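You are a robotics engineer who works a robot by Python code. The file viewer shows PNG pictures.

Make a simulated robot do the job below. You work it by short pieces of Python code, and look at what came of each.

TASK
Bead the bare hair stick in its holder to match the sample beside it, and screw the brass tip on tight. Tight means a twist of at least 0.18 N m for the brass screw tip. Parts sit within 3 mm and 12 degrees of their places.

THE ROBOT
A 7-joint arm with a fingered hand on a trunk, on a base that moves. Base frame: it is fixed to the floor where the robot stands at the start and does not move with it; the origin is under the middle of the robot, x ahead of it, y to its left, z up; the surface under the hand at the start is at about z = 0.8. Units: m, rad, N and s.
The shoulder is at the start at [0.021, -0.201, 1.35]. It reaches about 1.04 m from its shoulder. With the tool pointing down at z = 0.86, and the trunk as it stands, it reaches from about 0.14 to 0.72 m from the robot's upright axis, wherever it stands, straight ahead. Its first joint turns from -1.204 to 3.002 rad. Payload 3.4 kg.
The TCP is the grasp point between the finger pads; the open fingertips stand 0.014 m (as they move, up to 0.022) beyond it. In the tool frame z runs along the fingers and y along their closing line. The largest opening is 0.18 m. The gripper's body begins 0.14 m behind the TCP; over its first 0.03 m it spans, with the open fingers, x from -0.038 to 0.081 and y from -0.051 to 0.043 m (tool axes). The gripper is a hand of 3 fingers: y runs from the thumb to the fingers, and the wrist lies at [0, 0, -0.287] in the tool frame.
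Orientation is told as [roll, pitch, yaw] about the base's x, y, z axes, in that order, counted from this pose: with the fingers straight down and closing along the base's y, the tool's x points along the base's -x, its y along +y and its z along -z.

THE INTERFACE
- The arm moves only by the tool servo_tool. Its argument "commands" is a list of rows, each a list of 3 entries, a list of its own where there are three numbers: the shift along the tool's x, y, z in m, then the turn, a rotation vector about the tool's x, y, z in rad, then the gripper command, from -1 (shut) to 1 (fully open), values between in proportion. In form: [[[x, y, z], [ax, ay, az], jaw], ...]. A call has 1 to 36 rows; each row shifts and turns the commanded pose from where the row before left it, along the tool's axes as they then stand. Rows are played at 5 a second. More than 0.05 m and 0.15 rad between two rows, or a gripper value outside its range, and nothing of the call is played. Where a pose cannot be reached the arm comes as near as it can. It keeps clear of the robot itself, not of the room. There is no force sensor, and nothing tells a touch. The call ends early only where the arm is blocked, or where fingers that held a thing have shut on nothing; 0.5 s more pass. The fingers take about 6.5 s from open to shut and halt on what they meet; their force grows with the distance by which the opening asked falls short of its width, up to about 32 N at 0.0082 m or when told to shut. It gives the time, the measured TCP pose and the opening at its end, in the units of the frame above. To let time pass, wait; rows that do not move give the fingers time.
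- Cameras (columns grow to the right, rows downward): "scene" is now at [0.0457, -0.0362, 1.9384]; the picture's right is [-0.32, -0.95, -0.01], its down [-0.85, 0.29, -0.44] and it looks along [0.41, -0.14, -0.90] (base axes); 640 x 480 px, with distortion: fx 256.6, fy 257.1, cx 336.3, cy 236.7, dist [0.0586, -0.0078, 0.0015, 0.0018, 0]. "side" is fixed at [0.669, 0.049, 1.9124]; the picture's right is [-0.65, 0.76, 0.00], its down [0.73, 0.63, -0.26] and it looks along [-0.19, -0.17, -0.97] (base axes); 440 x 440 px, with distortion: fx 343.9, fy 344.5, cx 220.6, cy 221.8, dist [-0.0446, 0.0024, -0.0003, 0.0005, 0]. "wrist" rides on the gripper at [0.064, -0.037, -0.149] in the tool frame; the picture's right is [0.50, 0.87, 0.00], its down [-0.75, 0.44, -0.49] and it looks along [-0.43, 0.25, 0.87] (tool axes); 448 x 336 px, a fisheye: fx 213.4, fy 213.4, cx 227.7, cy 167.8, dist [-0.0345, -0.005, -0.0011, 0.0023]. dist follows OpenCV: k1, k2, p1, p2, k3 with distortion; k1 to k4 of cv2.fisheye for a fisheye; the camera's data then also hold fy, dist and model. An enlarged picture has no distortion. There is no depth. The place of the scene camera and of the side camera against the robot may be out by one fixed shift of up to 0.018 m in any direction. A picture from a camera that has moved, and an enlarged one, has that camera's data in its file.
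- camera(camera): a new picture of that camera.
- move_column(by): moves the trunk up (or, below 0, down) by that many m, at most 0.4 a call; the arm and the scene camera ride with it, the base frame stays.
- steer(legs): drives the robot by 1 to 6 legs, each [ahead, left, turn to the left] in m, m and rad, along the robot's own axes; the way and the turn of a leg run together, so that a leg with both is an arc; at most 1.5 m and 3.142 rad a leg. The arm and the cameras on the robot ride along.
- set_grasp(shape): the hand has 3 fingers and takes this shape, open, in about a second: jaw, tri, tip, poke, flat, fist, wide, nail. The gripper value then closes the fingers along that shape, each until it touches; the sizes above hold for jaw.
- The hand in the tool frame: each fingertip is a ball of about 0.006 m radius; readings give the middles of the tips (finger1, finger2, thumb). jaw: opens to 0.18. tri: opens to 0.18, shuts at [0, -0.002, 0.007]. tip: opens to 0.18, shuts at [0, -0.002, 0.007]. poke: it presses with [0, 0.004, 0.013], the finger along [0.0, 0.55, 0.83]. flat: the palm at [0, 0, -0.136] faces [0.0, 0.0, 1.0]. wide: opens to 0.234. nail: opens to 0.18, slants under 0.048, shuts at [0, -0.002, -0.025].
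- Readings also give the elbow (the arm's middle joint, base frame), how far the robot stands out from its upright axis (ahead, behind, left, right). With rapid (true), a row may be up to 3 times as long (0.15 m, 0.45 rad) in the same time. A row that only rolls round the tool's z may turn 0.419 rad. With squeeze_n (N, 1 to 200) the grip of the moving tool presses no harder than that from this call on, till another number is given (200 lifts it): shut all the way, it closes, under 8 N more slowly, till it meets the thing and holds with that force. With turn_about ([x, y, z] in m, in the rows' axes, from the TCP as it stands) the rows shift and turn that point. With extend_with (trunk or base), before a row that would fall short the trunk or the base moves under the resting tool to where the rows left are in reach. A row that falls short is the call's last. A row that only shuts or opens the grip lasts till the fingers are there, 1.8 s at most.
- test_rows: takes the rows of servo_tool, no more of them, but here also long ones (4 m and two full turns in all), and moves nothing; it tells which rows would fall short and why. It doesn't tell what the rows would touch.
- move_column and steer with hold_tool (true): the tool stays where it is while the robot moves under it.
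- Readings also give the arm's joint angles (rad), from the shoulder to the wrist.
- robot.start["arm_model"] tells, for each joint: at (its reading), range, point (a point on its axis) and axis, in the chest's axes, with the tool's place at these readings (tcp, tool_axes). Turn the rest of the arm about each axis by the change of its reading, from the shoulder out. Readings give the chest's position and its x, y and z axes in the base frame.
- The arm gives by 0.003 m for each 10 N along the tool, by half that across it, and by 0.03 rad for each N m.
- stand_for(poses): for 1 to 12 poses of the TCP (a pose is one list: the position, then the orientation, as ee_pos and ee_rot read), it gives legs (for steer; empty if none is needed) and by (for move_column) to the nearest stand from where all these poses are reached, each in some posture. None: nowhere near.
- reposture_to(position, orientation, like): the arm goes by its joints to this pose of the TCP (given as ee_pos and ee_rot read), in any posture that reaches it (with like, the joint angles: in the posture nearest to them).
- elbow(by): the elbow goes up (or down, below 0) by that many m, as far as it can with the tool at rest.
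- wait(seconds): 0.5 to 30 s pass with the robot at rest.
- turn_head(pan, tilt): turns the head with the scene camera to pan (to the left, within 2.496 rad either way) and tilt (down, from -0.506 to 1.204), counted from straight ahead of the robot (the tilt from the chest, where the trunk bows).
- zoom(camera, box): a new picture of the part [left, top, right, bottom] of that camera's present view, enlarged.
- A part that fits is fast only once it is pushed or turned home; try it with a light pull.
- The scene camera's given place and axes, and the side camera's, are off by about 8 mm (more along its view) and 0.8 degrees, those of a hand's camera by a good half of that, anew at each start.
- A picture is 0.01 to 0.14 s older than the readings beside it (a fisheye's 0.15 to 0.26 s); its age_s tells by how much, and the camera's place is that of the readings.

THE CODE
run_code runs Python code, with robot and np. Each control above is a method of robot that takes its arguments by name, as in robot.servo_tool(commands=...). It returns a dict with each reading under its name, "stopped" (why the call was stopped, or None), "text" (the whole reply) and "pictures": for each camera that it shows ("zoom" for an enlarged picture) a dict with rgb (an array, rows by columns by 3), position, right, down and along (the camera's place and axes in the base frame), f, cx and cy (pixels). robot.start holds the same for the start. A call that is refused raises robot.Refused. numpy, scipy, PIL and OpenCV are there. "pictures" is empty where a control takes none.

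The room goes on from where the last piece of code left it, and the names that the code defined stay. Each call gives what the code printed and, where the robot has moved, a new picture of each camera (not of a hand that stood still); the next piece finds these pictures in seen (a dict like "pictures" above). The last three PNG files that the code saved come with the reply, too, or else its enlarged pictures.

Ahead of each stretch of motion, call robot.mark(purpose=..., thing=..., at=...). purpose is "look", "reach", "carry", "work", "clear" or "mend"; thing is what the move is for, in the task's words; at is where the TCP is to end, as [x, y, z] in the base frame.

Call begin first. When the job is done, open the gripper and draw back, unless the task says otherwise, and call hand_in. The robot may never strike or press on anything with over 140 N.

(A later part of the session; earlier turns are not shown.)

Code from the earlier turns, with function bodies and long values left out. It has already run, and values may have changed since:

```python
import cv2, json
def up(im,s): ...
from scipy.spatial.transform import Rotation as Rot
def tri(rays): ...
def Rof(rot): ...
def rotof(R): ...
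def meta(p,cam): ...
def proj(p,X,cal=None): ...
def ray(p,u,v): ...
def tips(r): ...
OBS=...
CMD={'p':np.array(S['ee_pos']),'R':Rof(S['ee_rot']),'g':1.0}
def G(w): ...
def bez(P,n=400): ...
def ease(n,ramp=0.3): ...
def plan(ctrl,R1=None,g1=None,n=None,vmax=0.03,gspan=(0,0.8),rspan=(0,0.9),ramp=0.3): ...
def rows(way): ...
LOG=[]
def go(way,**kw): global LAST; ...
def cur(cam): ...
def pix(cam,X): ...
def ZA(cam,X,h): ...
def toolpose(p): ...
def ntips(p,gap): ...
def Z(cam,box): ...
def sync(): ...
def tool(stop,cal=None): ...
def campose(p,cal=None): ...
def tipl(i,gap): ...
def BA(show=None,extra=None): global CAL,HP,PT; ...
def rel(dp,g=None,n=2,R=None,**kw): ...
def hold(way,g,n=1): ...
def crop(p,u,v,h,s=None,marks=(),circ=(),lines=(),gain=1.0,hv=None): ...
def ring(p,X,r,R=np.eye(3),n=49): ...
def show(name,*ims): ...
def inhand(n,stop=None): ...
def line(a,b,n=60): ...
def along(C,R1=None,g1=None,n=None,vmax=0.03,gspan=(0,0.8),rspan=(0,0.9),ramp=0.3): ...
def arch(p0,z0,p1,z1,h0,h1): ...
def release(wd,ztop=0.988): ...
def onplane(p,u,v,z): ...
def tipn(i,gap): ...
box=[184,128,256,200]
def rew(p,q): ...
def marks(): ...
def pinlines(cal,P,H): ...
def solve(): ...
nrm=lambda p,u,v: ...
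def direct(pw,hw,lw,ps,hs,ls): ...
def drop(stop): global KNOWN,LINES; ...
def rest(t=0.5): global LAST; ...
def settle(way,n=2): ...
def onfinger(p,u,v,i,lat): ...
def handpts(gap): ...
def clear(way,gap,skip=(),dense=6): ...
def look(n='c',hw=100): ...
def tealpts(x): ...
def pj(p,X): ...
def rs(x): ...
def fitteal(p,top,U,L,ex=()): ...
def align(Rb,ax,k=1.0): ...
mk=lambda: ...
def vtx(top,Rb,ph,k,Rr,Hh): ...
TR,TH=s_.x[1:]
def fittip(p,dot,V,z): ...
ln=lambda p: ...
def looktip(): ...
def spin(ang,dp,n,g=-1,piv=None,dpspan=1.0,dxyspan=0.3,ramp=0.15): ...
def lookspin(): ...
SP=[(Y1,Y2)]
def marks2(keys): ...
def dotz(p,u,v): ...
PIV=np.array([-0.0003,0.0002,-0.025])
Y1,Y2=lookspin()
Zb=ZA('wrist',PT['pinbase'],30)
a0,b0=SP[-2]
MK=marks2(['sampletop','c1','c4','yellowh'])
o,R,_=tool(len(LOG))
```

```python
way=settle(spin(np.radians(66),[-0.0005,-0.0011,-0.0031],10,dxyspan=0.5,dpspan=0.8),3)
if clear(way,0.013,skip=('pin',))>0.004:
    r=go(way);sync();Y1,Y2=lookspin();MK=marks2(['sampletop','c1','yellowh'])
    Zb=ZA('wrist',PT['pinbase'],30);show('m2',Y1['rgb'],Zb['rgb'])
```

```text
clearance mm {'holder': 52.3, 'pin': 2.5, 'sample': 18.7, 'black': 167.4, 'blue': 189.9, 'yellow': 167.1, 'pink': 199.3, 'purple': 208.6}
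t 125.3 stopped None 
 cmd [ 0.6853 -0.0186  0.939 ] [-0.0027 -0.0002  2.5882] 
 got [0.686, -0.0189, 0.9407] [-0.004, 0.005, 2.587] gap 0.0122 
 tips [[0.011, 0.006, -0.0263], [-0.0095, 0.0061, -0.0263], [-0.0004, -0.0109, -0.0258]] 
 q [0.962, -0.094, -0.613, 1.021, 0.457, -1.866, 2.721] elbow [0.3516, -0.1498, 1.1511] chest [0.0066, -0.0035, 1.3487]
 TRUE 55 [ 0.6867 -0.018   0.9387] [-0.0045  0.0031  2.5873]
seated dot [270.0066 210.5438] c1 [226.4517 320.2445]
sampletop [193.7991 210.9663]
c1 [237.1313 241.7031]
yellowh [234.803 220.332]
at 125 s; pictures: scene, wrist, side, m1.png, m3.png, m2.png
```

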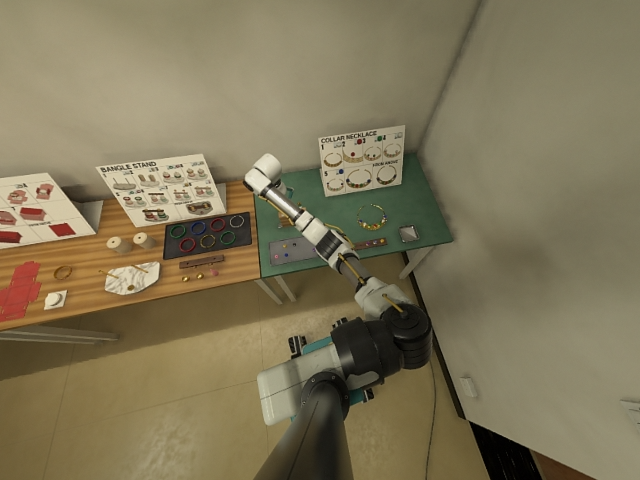

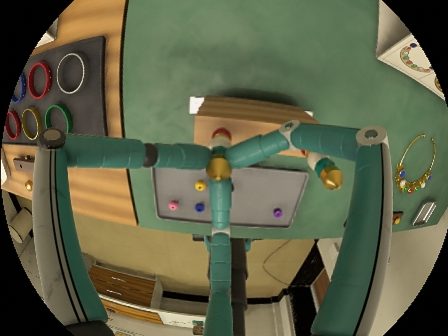

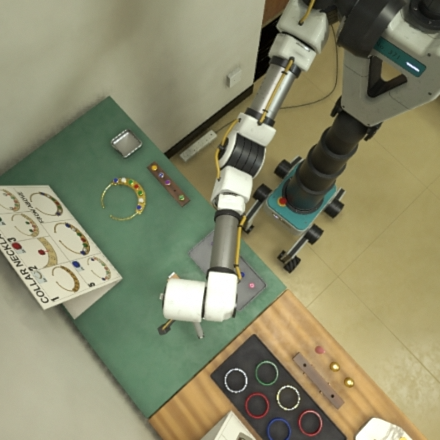

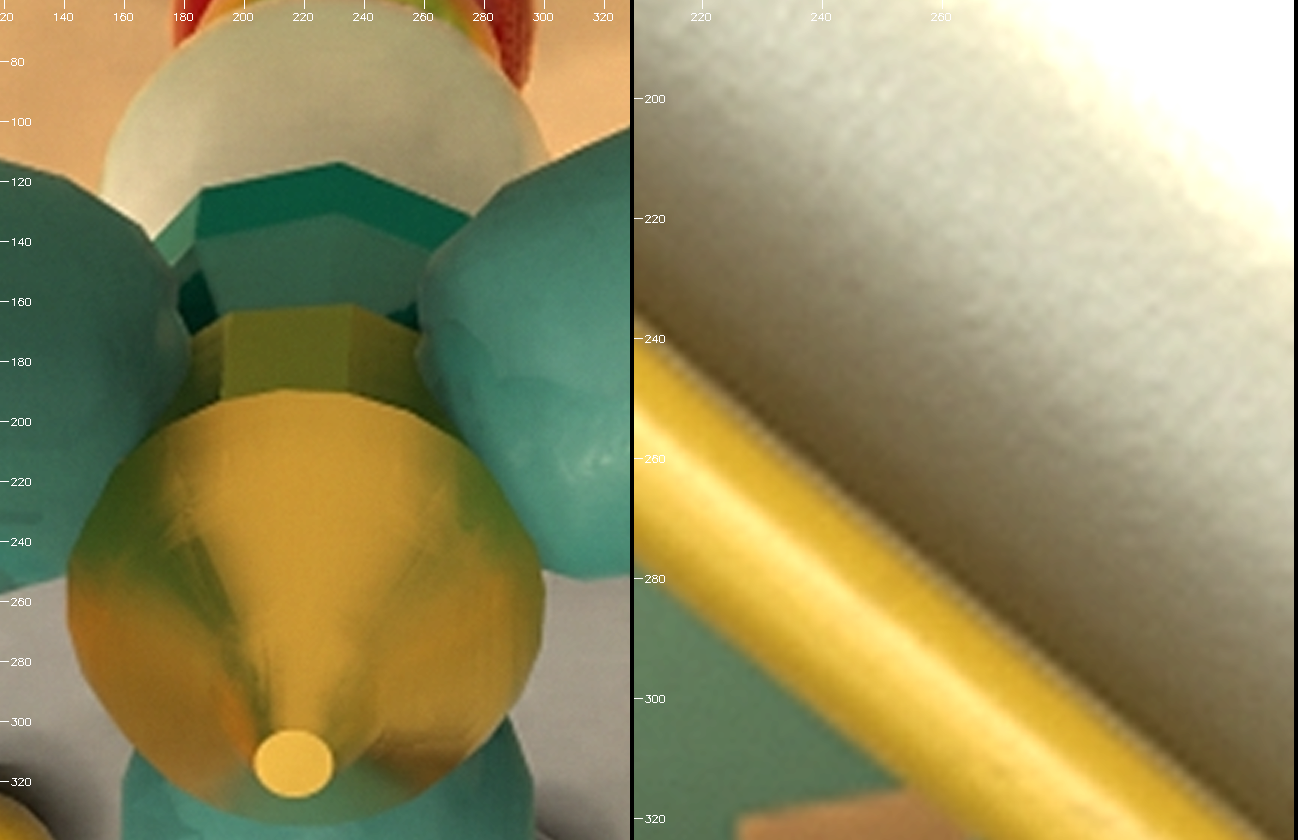

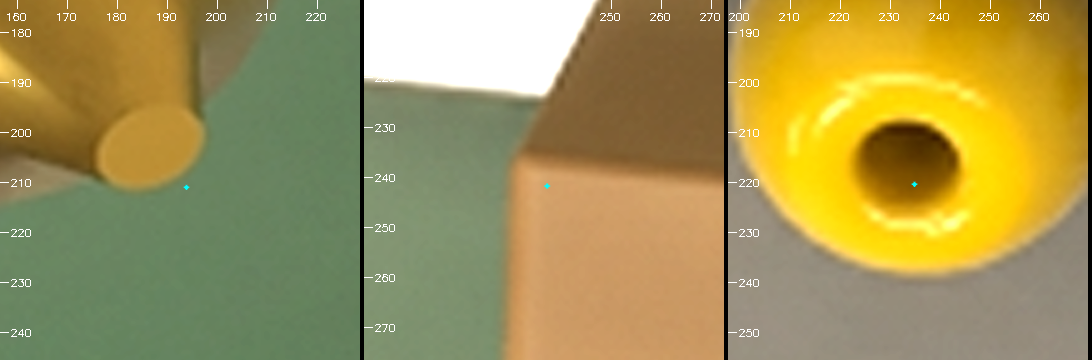

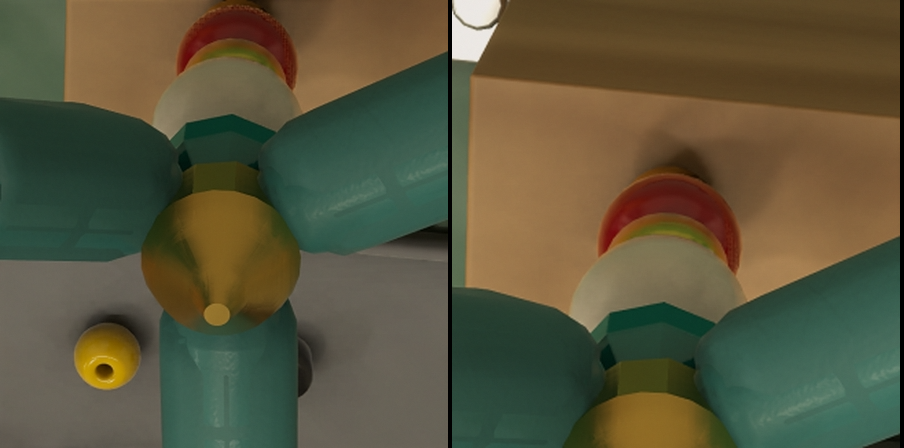

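```python
OBS['sampletop']+=[(MK[0],186.5,203,1.5)];OBS['c1']+=[(MK[1],230,234.7,1.5)];OBS['yellowh']+=[(MK[2],233.3,216.5,1.5)]
solve();print('dot over sample (mm), miss',dotz(Y1,216.7,314))
o,R,_=tool(len(LOG));print('tool',o,rotof(R))
def rewind(deg,dp,wd=0.024):
    p1=CMD['p']+dp;g=G(wd);R1=Rof([0,0,rotof(CMD['R'])[2]+0.08])
    way=[(CMD['p'],CMD['R'],g),(p1,R1,g)];ang=np.radians(deg)-.08
    return way+[(p1,R1@Rot.from_rotvec([0,0,-ang*s]).as_matrix(),g) for s in ease(max(3,int(np.ceil(ang/0.33))),0.2)]
dxy=PT['pintop'][:2]-o[:2];print(dxy)
way=rewind(334,np.r_[dxy,0.9437-o[2]])
print(robot.test_rows(commands=rows(way))['text'])
if clear(way,0.024,skip=('pin',))>0.004:
    r=go(settle(way,3));sync();Y1,Y2=lookspin();MK=marks2(['sampletop','c1','yellowh'])
```

```text
cost 124.51976082135349 737
wrist [ 0.0051  0.0047  0.0073 -0.0013 -0.0005  0.0005]
('t', 55) [-0.0007 -0.0007  0.0005  0.0004  0.     -0.0009]
pintop [ 0.6858 -0.0184  0.9659] [(-1.5, -0.8), (0.1, 0.3), (0.1, 0.1), (-0.3, 0.2), (0.5, -0.8), (-0.5, 0.4)]
lines [-0.1  0.  -0.8 -0.4  0.5 -0.  -0.8 -0.4 -0.1  0.6  0.2  0.5 -0.1 -0.2  0.3  0.7 -0.2 -0.4  0.5  0.6 -0.6 -0.1 -0.1]
dot over sample (mm), miss (np.float64(0.68), 0.05)
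tool [ 0.686  -0.0187  0.9392] [-0.0048  0.0029  2.5864]
[-0.0002  0.0002]
every row is in reach
fingertips at the last pose, as now bent (base frame): [[0.686, -0.032, 0.971], [0.676, -0.015, 0.971], [0.696, -0.014, 0.971]]
clearance mm {'holder': 52.1, 'pin': 8.2, 'sample': 7.8, 'black': 165.5, 'blue': 187.1, 'yellow': 165.1, 'pink': 194.7, 'purple': 208.7}
t 130.9 stopped None 
 cmd [ 0.6865 -0.0177  0.9432] [0.     0.     2.1335] 
 got [0.6854, -0.0208, 0.9448] [0.004, 0.004, 2.135] gap 0.0239 
 tips [[0.0154, 0.0091, -0.0251], [-0.0156, 0.0088, -0.0254], [0.0005, -0.018, -0.0253]] 
 q [1.302, 0.194, -1.415, 1.147, 1.279, -1.555, -2.77] elbow [0.3907, -0.2439, 1.2491] chest [0.0057, -0.0035, 1.3501]
 TRUE 56 [ 0.6841 -0.0199  0.9445] [0.0032 0.0015 2.1338]
seated dot [267.8926 211.5295] c1 [224.5294 321.1328]
sampletop [194.7038 242.3594]
c1 [235.8255 240.1156]
yellowh [219.6121 220.648 ]
at 131 s; pictures: scene, wrist, side, m1.png, m2.png, m3.png
```

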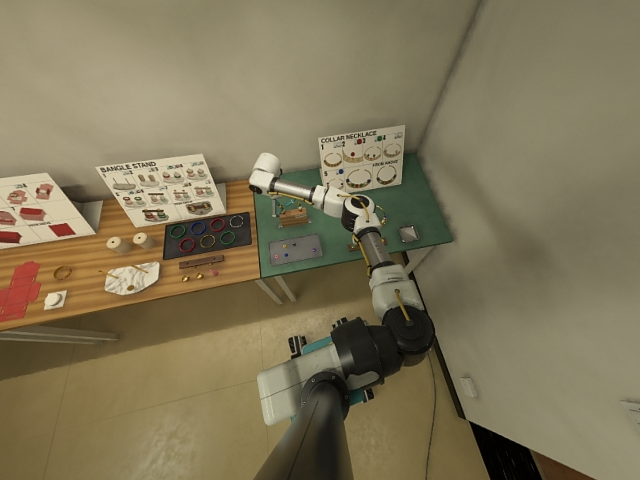

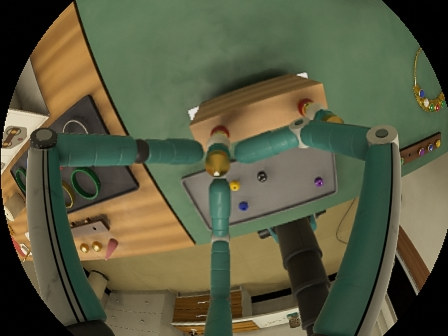

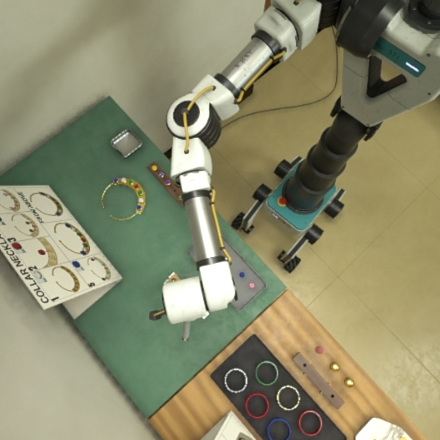

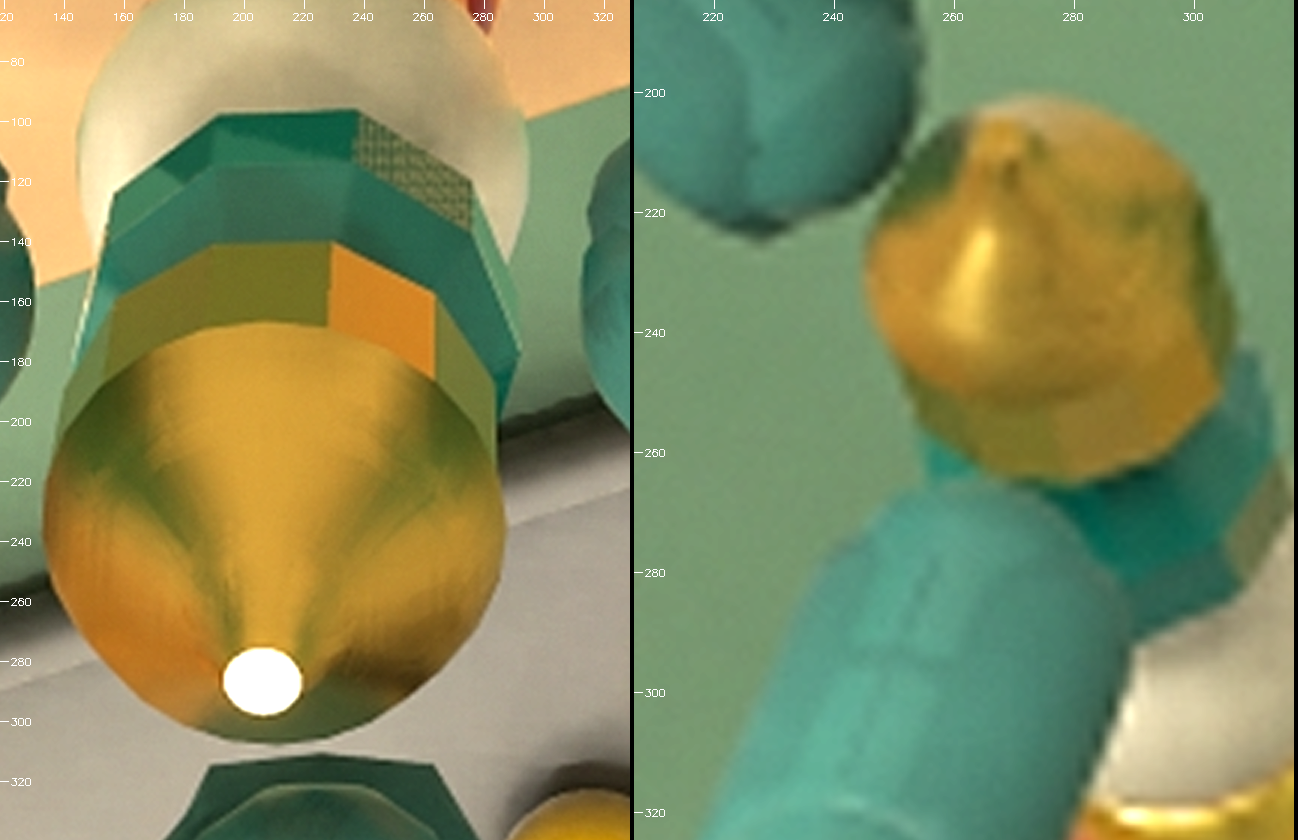

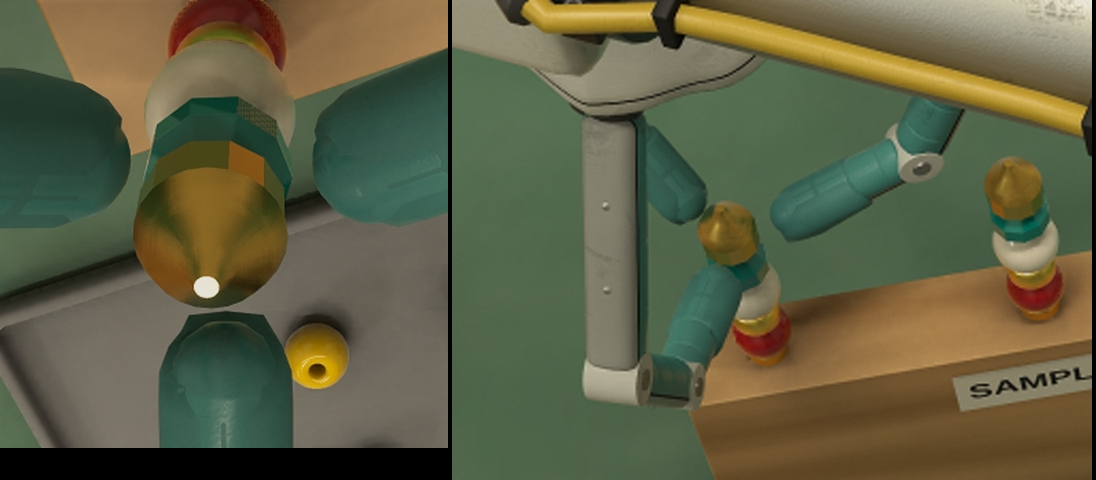

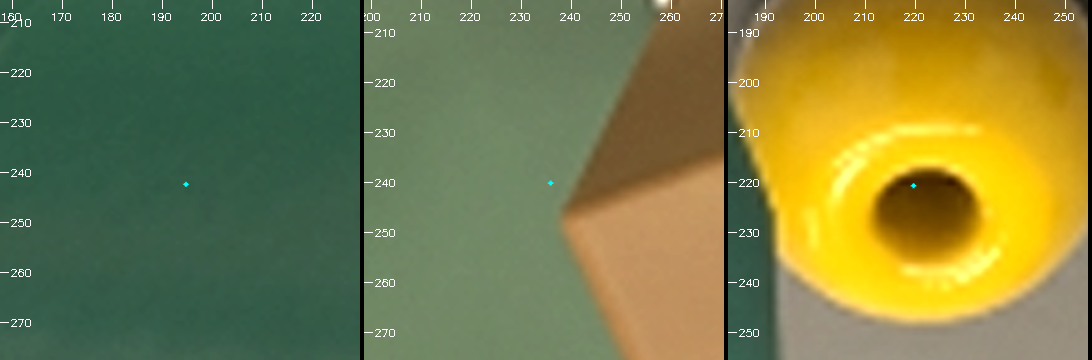

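```python
OBS['c1']+=[(MK[1],237,246.5,1.5)];OBS['yellowh']+=[(MK[2],222,226.5,1.5)]
def shift(pa,pb,c_,hx,hy,s=8):
    A=crop(pa,c_[0],c_[1],hx,hv=hy,s=s)[24:,40:];B=crop(pb,c_[0],c_[1],hx+8,hv=hy+8,s=s)[24:,40:]
    m=cv2.matchTemplate(B,A,cv2.TM_CCOEFF_NORMED);_,v,_,l=cv2.minMaxLoc(m);return np.array(l)/s-8,round(v,3)
b52=[b_ for a_,b_ in SP if b_['stop']==52][0]
for nm,c_,hx,hy in (('c1',(236,325),22,18),('collar',(310,360),24,12),('tip',(279,232),20,20),('tip edge',(294,256),16,12),('sample',(565,190),30,30),('label',(560,385),40,20)):
    print(nm,shift(b52,Y2,c_,hx,hy))
def outl(p,top): return [ring(p,top,.0012),ring(p,top-[0,0,.0172],.008),ring(p,top-[0,0,.0092],.0083),ring(p,np.r_[top[:2],PT['c1'][2]],.0058)]
st=PT['sampletop'];mt=np.r_[PT['pintop'][:2],st[2]]
show('m1',crop(Y2,*proj(Y2,mt-[0,0,.04]),65,hv=100,s=4,gain=1.3,lines=outl(Y2,mt)),crop(Y2,*proj(Y2,st-[0,0,.04]),62,hv=100,s=4,gain=1.3,lines=outl(Y2,st)))
```

```text
c1 (array([-1., -8.]), -0.153)
collar (array([ 0.5  , -1.375]), 0.967)
tip (array([-1.75, -1.  ]), 0.683)
tip edge (array([-0.375, -0.25 ]), 0.88)
sample (array([-0.625, -0.5  ]), 0.678)
label (array([ 0.   , -0.125]), 0.998)
at 131 s; pictures: m1.png
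```

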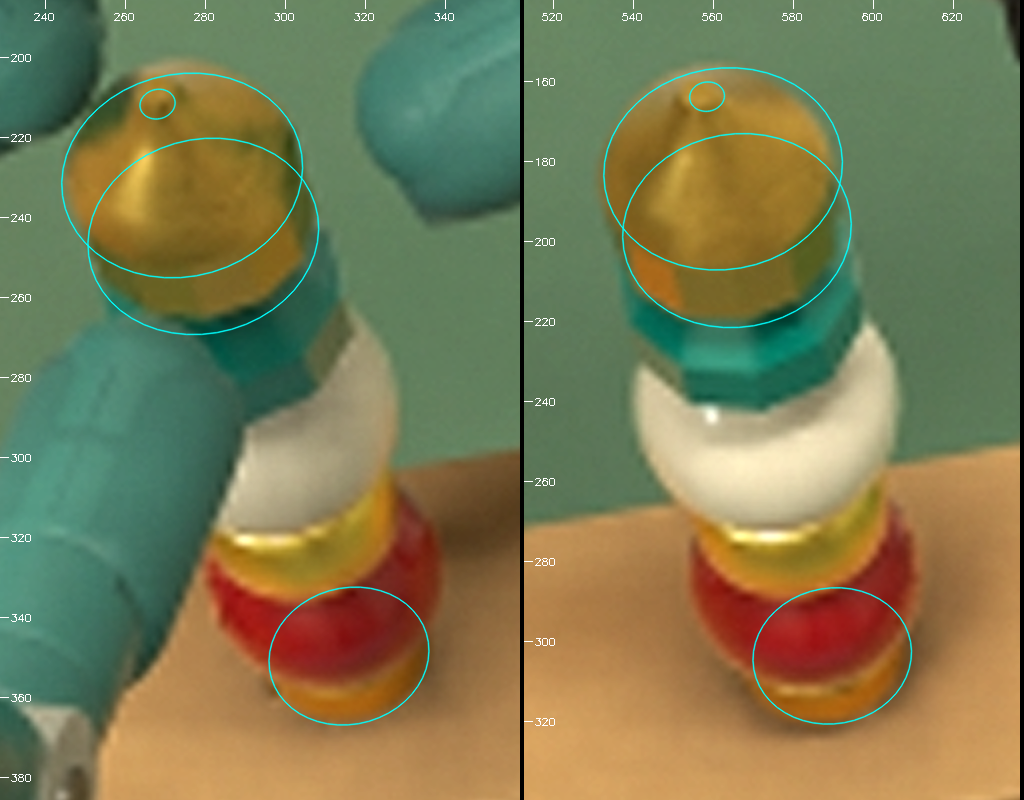

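```python
solve();o,R,_=tool(len(LOG));print('tool',o,rotof(R),dotz(Y1,206.3,286.7))
top=onplane(Y1,206.3,286.7,PT['sampletop'][2]+0.0007);print('top',top,'in tool',R.T@(top-o))
dxy=top[:2]-(o+R@PIV)[:2];dz=top[2]-0.0372-o[2];print(dxy,dz)
assert np.abs(np.r_[dxy,dz]).max()<0.003
p1=CMD['p']+np.r_[dxy,dz+0.0005]
r=go([(p1,CMD['R'],G(0.02)),(p1,CMD['R'],-1),(p1-[0,0,.0012],CMD['R'],-1)],squeeze_n=18)
sync();Yg=Z('wrist',box)
r=go(settle(spin(np.radians(135),[0,0,-0.0004],19,ramp=0.15),2));sync()
Y1,Y2=lookspin()
show('m3',crop(Yg,224,200,105,hv=140,s=3,gain=1.6),crop(Y1,224,200,105,hv=140,s=3,gain=1.6))
```

```text
cost 125.46220523205639 747
wrist [ 0.0052  0.0047  0.0073 -0.0012 -0.0006  0.0004]
('t', 56) [ 0.0006 -0.0001 -0.0006 -0.     -0.0009 -0.0004]
pintop [ 0.6858 -0.0184  0.9659] [(-1.5, -0.8), (0.1, 0.3), (0.1, 0.1), (-0.3, 0.2), (0.5, -0.8), (-0.5, 0.4)]
lines [-0.1  0.  -0.8 -0.4  0.5 -0.  -0.8 -0.4 -0.1  0.6  0.2  0.5 -0.2 -0.2  0.3  0.7 -0.2 -0.4  0.5  0.6 -0.6 -0.1 -0.1]
tool [ 0.6847 -0.02    0.944 ] [0.0024 0.002  2.1334] (np.float64(0.71), 0.28)
top [ 0.6856 -0.0187  0.9801] in tool [-0.0006 -0.0014 -0.0362]
[0.0012 0.0011] -0.0010541421083190006
t 133.3 stopped None 
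 cmd [ 0.6853 -0.0188  0.9428] [0.0032 0.0015 2.1338] 
 got [0.6876, -0.0183, 0.9435] [0.004, 0.004, 2.135] gap 0.0133 
 tips [[0.0106, 0.0069, -0.0261], [-0.0098, 0.0057, -0.0269], [0.0003, -0.0108, -0.0259]] 
 q [1.302, 0.183, -1.415, 1.127, 1.279, -1.553, -2.775] elbow [0.3925, -0.24, 1.2484] chest [0.0059, -0.0021, 1.3491]
 TRUE 57 [ 0.6857 -0.0175  0.9426] [0.0048 0.0045 2.1307]
t 137.7 stopped None 
 cmd [ 0.685  -0.0175  0.9422] [-0.0066  0.0002 -0.2255] 
 got [0.6868, -0.0182, 0.9438] [-0.005, 0.002, -0.227] gap 0.0139 
 tips [[0.0108, 0.0061, -0.0259], [-0.0105, 0.0058, -0.027], [-0.0003, -0.0118, -0.0265]] 
 q [1.18, 0.138, -1.18, 1.107, 1.066, -1.676, -0.48] elbow [0.3809, -0.2255, 1.2128] chest [0.0062, -0.0016, 1.3488]
 TRUE 58 [ 0.6862 -0.0184  0.942 ] [-0.006   0.0016 -0.2261]
seated dot [268.439  210.4117] c1 [225.0071 320.1384]
at 138 s; pictures: scene, wrist, side, m1.png, m2.png, m3.png
```

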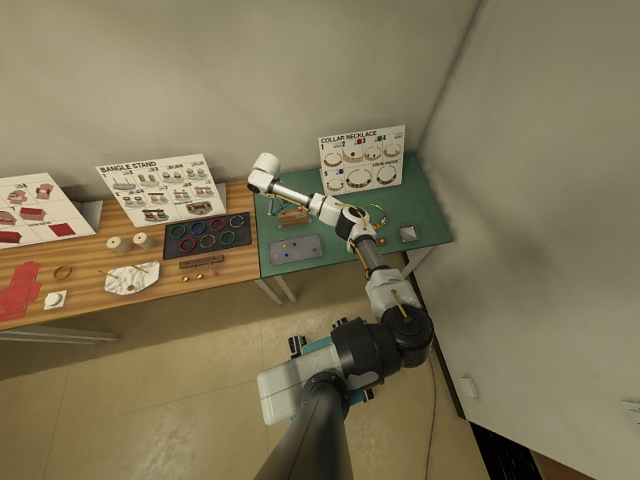

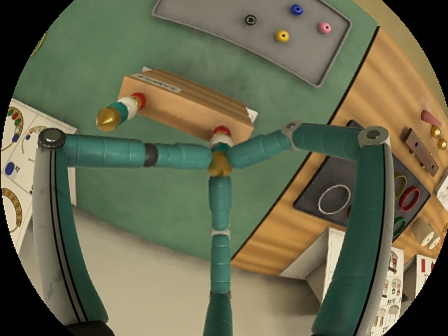

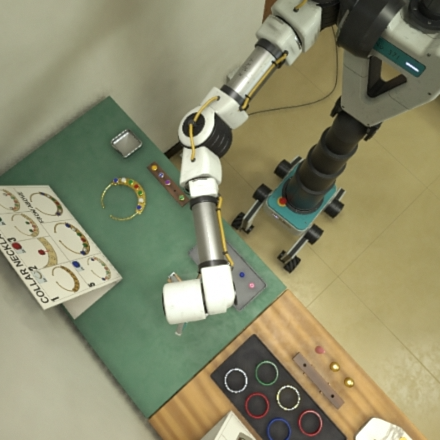

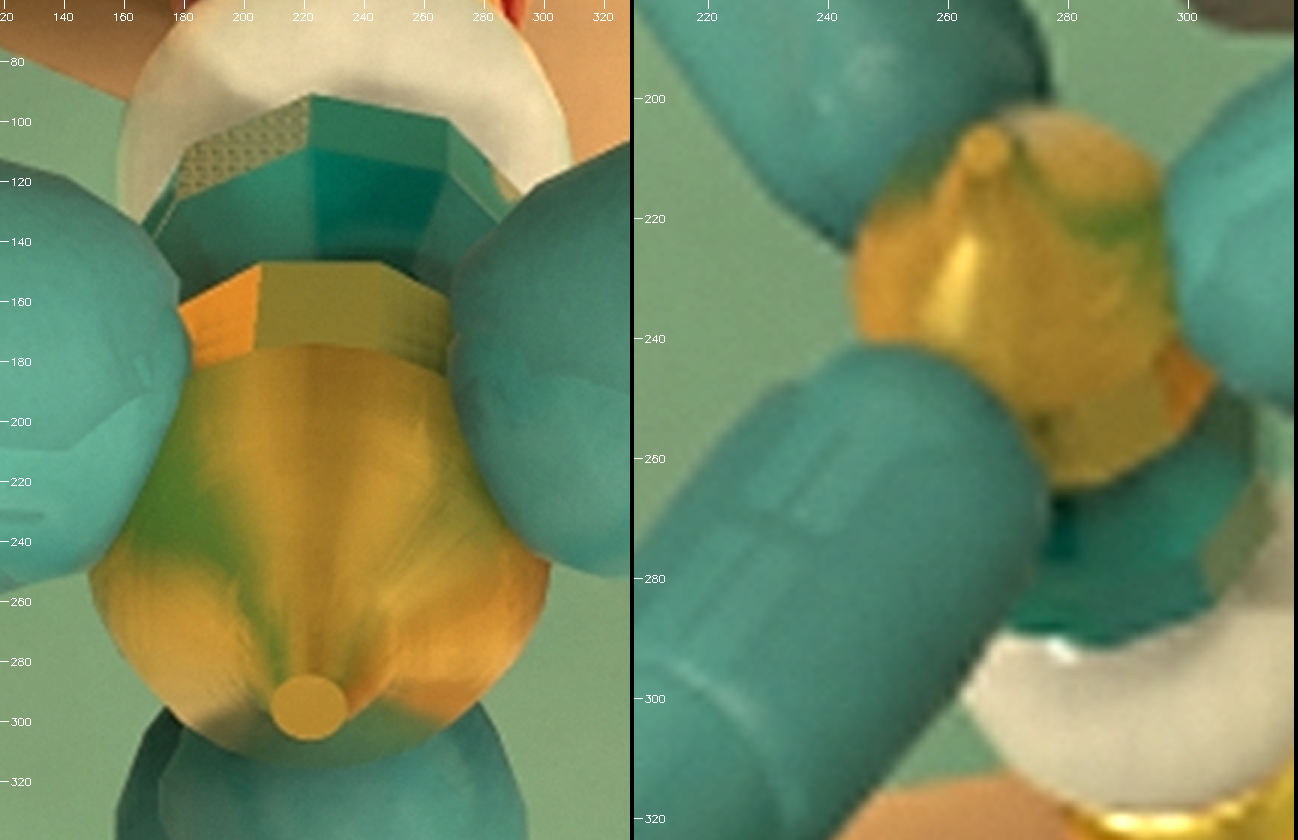

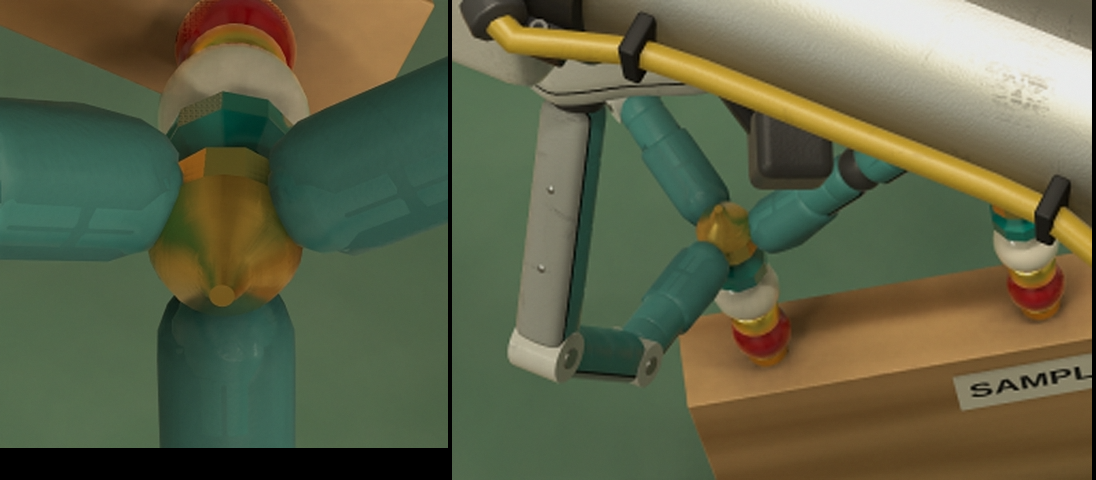

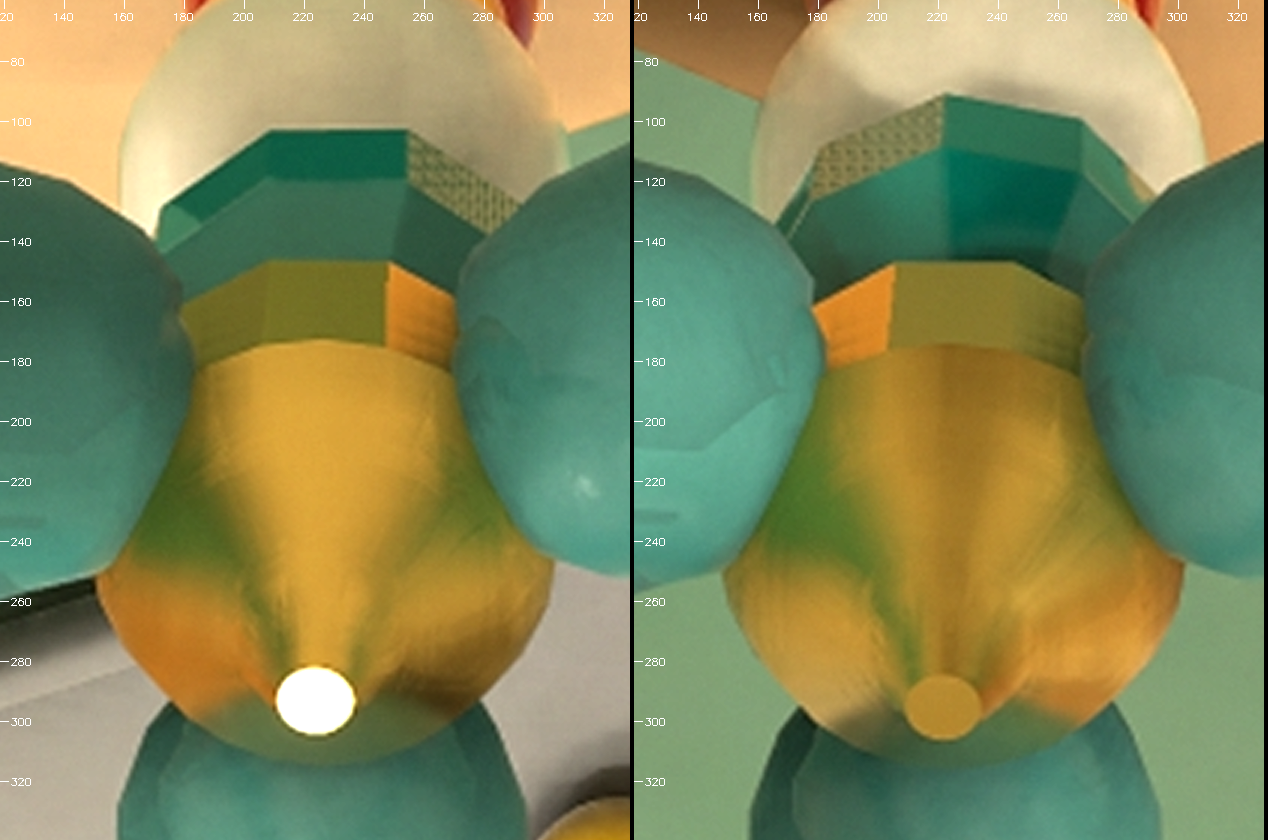

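```python
r=go(settle(spin(np.radians(105),[0,0,-0.0003],15,ramp=0.15),3));sync()
Ya=Y1;Y1,Y2=lookspin()
show('m3',crop(Ya,224,200,105,hv=140,s=3,gain=1.6),crop(Y1,224,200,105,hv=140,s=3,gain=1.6))
```

```text
t 141.4 stopped None 
 cmd [ 0.6865 -0.0179  0.9417] [ 0.     -0.0062 -2.0587] 
 got [0.6863, -0.018, 0.9437] [-0.002, -0.008, -2.056] gap 0.0132 
 tips [[0.0108, 0.0061, -0.0259], [-0.0092, 0.0062, -0.026], [0.0001, -0.011, -0.0256]] 
 q [1.068, 0.044, -0.922, 1.063, 0.806, -1.791, 1.244] elbow [0.3718, -0.1923, 1.1787] chest [0.0058, -0.002, 1.3491]
 TRUE 59 [ 0.6854 -0.019   0.9417] [-0.0002 -0.0102 -2.0549]
seated dot [267.0141 210.86  ] c1 [223.7631 320.5721]
at 141 s; pictures: scene, wrist, side, m1.png, m2.png, m3.png
```

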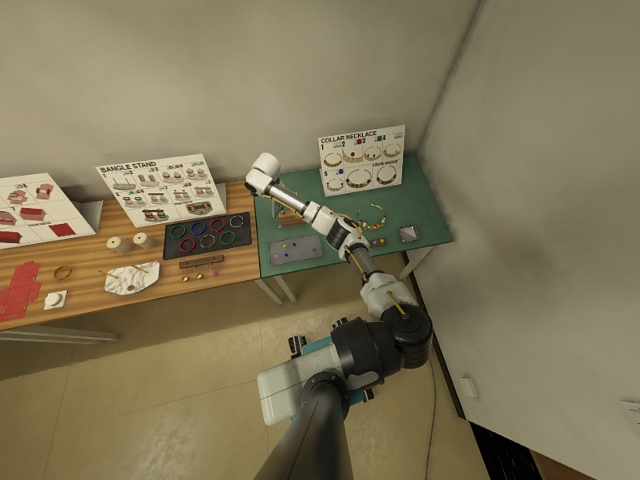

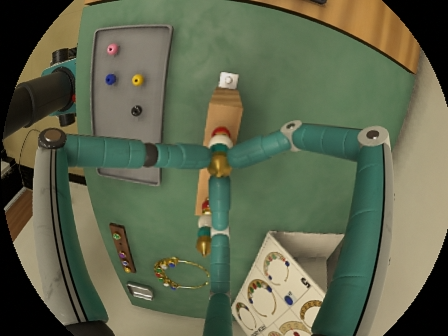

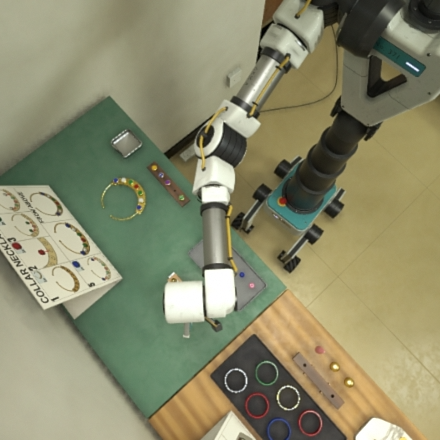

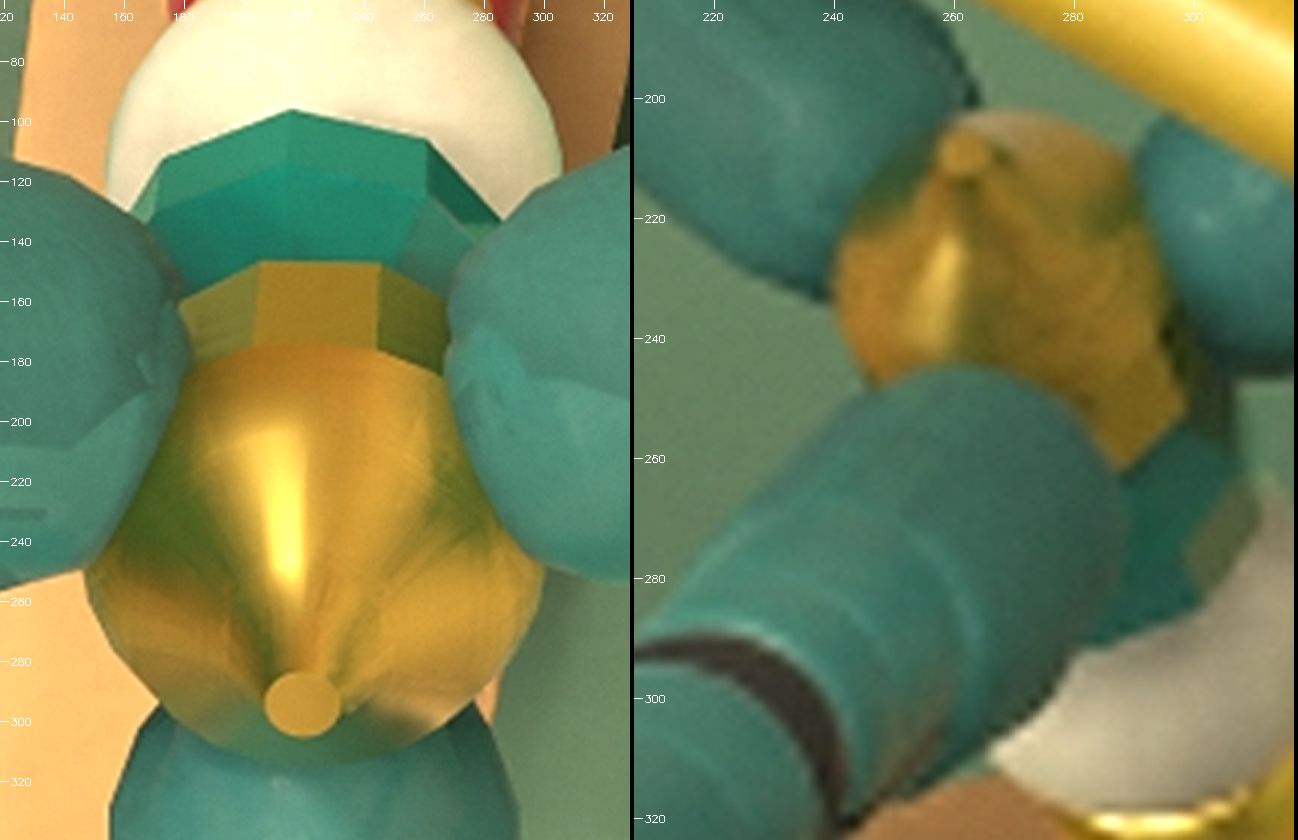

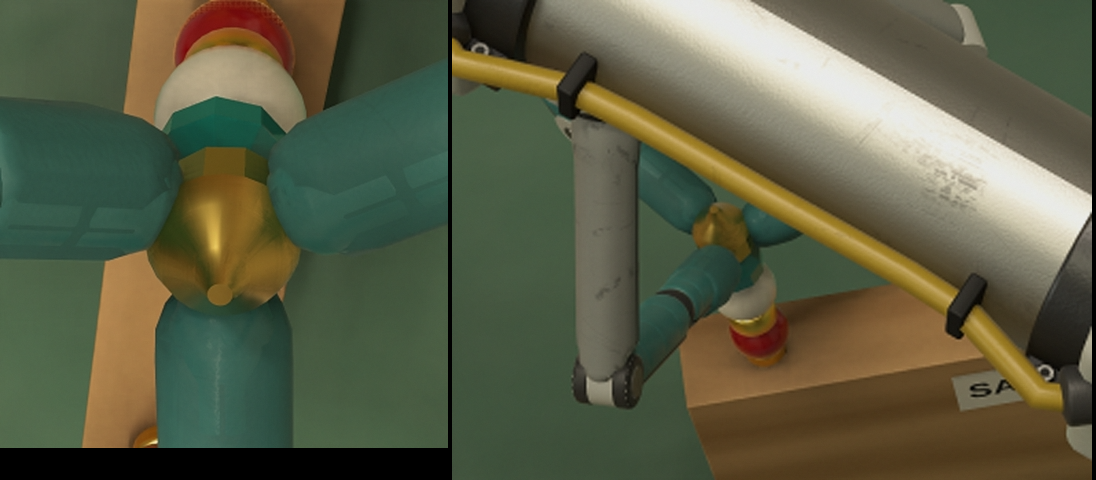

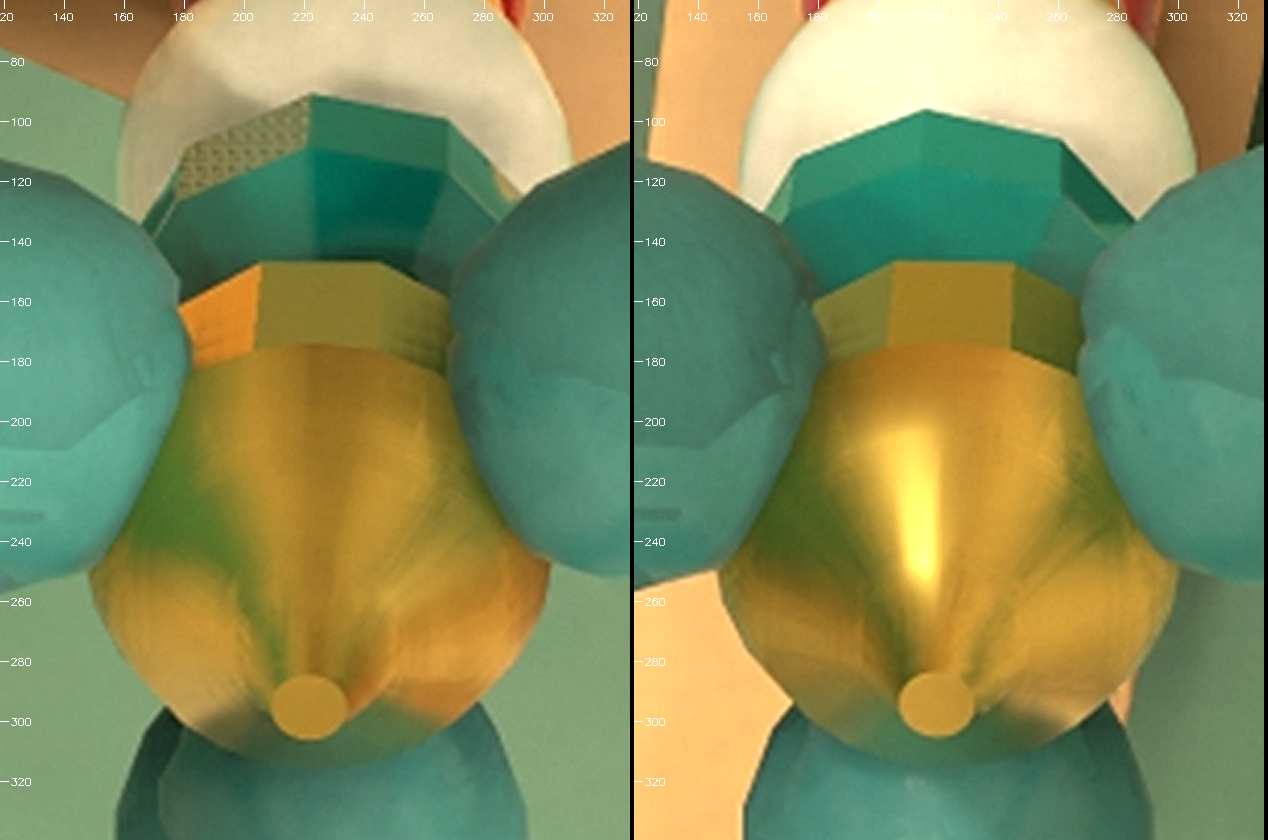

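```python
r=go(settle(spin(np.radians(98),[0,-0.0008,-0.0003],14,ramp=0.15),3));sync()
Ya=Y1;Y1,Y2=lookspin();MK=marks2(['sampletop','c1','yellowh'])
show('m1',crop(Ya,224,200,105,hv=140,s=3,gain=1.6),crop(Y1,224,200,105,hv=140,s=3,gain=1.6))
```

```text
t 144.9 stopped None 
 cmd [ 0.6858 -0.0202  0.9414] [0.0101 0.0013 2.5178] 
 got [0.6866, -0.0202, 0.942] [0.01, 0.002, 2.51] gap 0.0132 
 tips [[0.0101, 0.0062, -0.0261], [-0.0092, 0.0062, -0.026], [0.0001, -0.011, -0.0256]] 
 q [0.977, -0.099, -0.62, 0.997, 0.463, -1.871, 2.794] elbow [0.3507, -0.1463, 1.1597] chest [0.0057, -0.003, 1.3487]
 TRUE 60 [ 0.6865 -0.0196  0.9425] [0.0093 0.002  2.5131]
seated dot [254.565 210.226] c1 [210.8891 319.9851]
sampletop [198.977  218.6457]
c1 [237.1739 238.6787]
yellowh [227.5619 215.6296]
at 145 s; pictures: scene, wrist, side, m2.png, m3.png, m1.png
```

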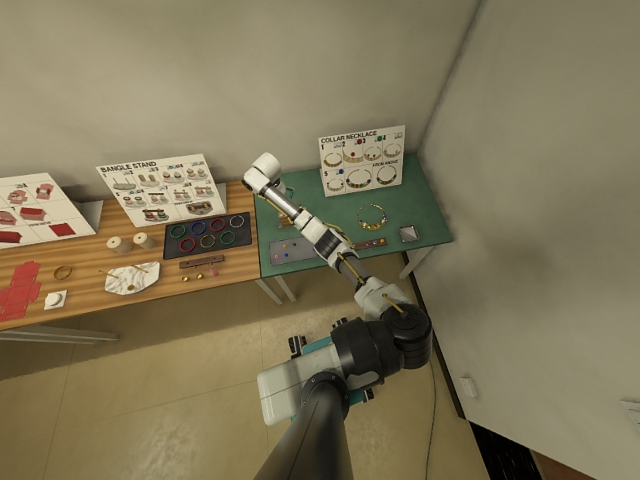

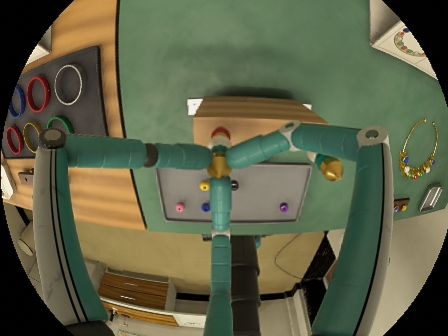

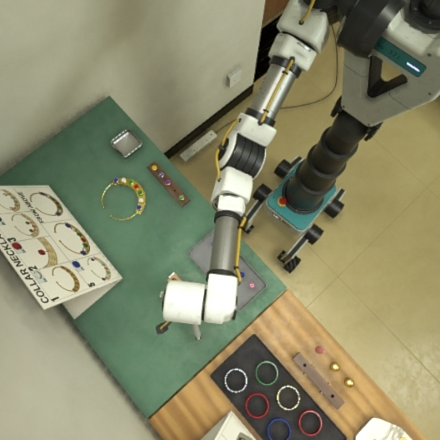

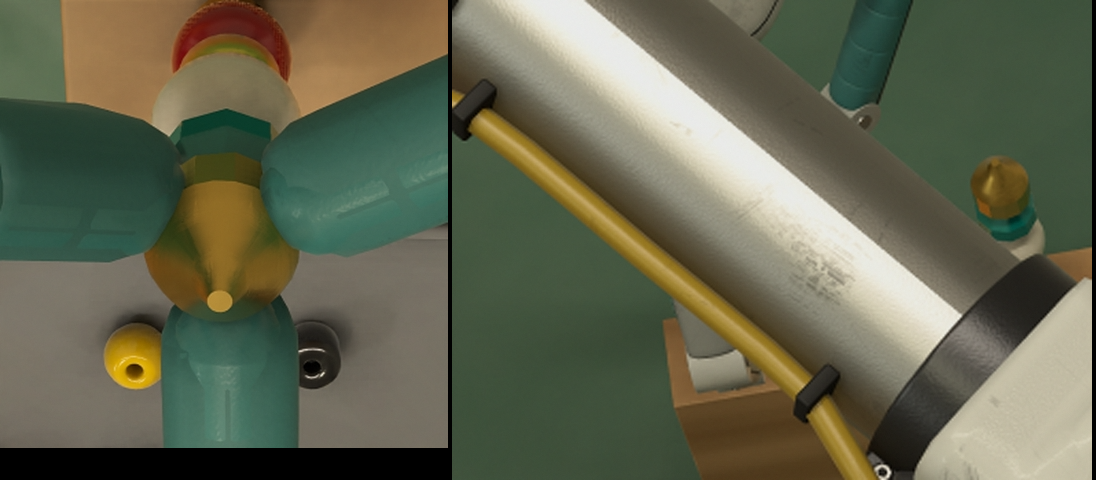

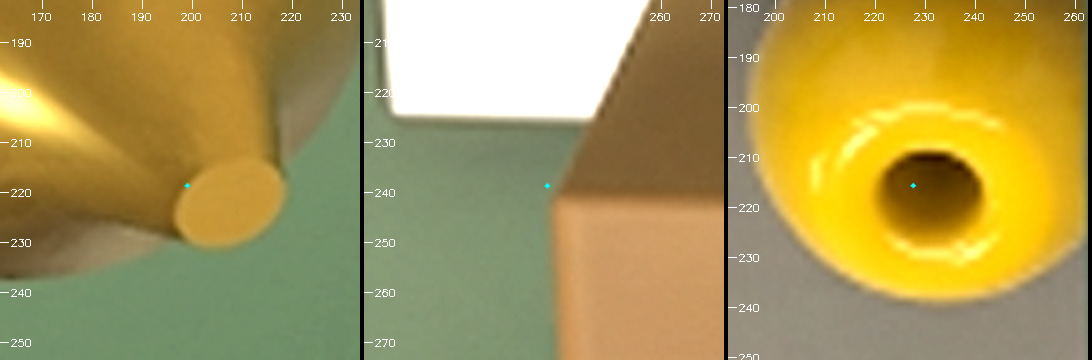

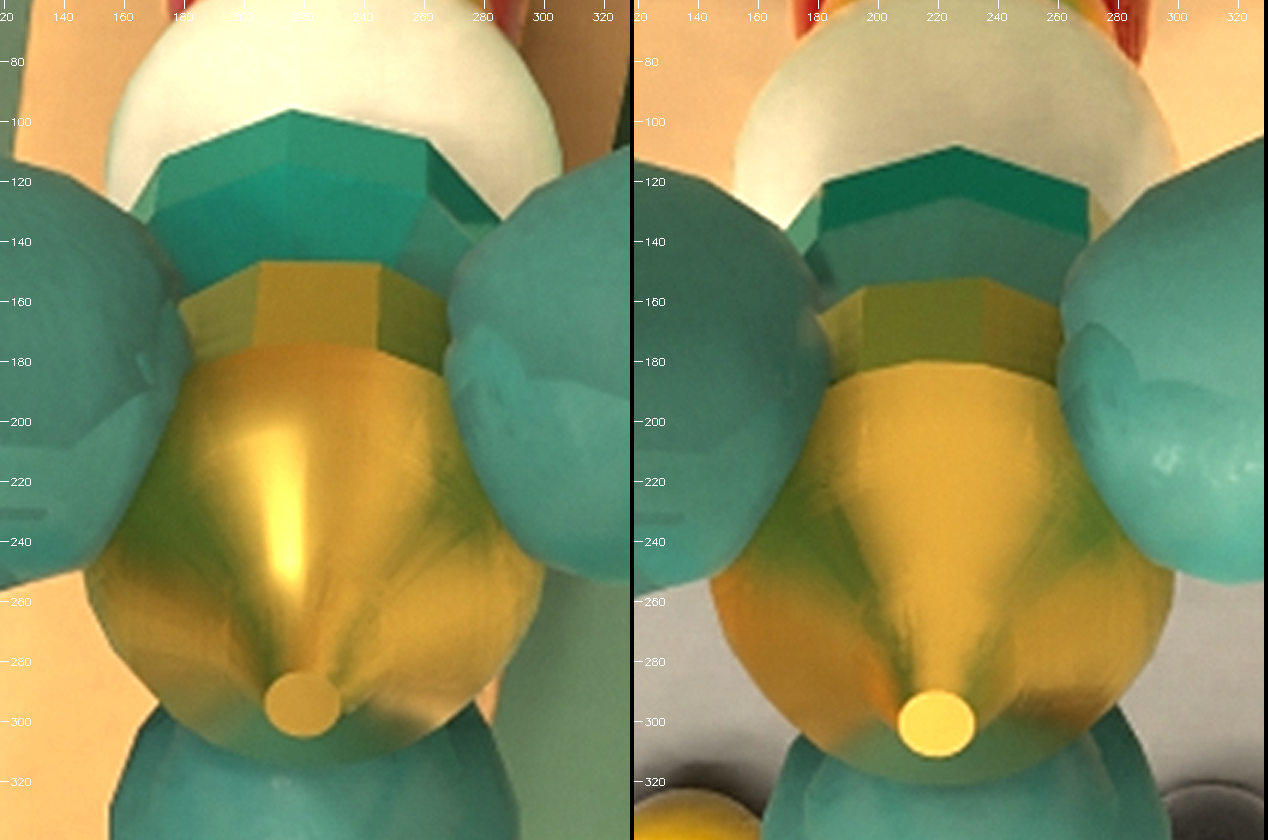

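```python
way=settle(spin(np.radians(9),[0,0,0],3,ramp=0),3)
print(robot.test_rows(commands=rows(way))['text'])
r=go(way);sync()
Ya=Y1;Y1,Y2=lookspin();MKa=MK;MK=marks2(['sampletop','c1','yellowh'])
show('m1',crop(Ya,224,240,105,hv=150,s=3,gain=1.6),crop(Y1,224,240,105,hv=150,s=3,gain=1.6))
```

```text
every row is in reach
fingertips at the last pose, as now bent (base frame): [[0.691, -0.031, 0.969], [0.676, -0.017, 0.969], [0.696, -0.012, 0.969]]
t 146.2 stopped None 
 cmd [ 0.6865 -0.0197  0.9425] [0.0089 0.0034 2.356 ] 
 got [0.6866, -0.0203, 0.942] [0.006, -0.004, 2.361] gap 0.0132 
 tips [[0.0106, 0.0059, -0.0272], [-0.0111, 0.0077, -0.0256], [0.0001, -0.011, -0.0256]] 
 q [0.972, -0.115, -0.581, 0.986, 0.428, -1.874, 2.925] elbow [0.3512, -0.14, 1.1566] chest [0.0058, -0.0031, 1.3487]
 TRUE 61 [ 0.6865 -0.0194  0.942 ] [ 0.0081 -0.0048  2.3586]
seated dot [254.2483 210.3202] c1 [210.6125 320.0579]
sampletop [195.3802 227.9607]
c1 [240.0444 240.4155]
yellowh [230.5347 217.416 ]
at 146 s; pictures: scene, wrist, side, m2.png, m3.png, m1.png
```

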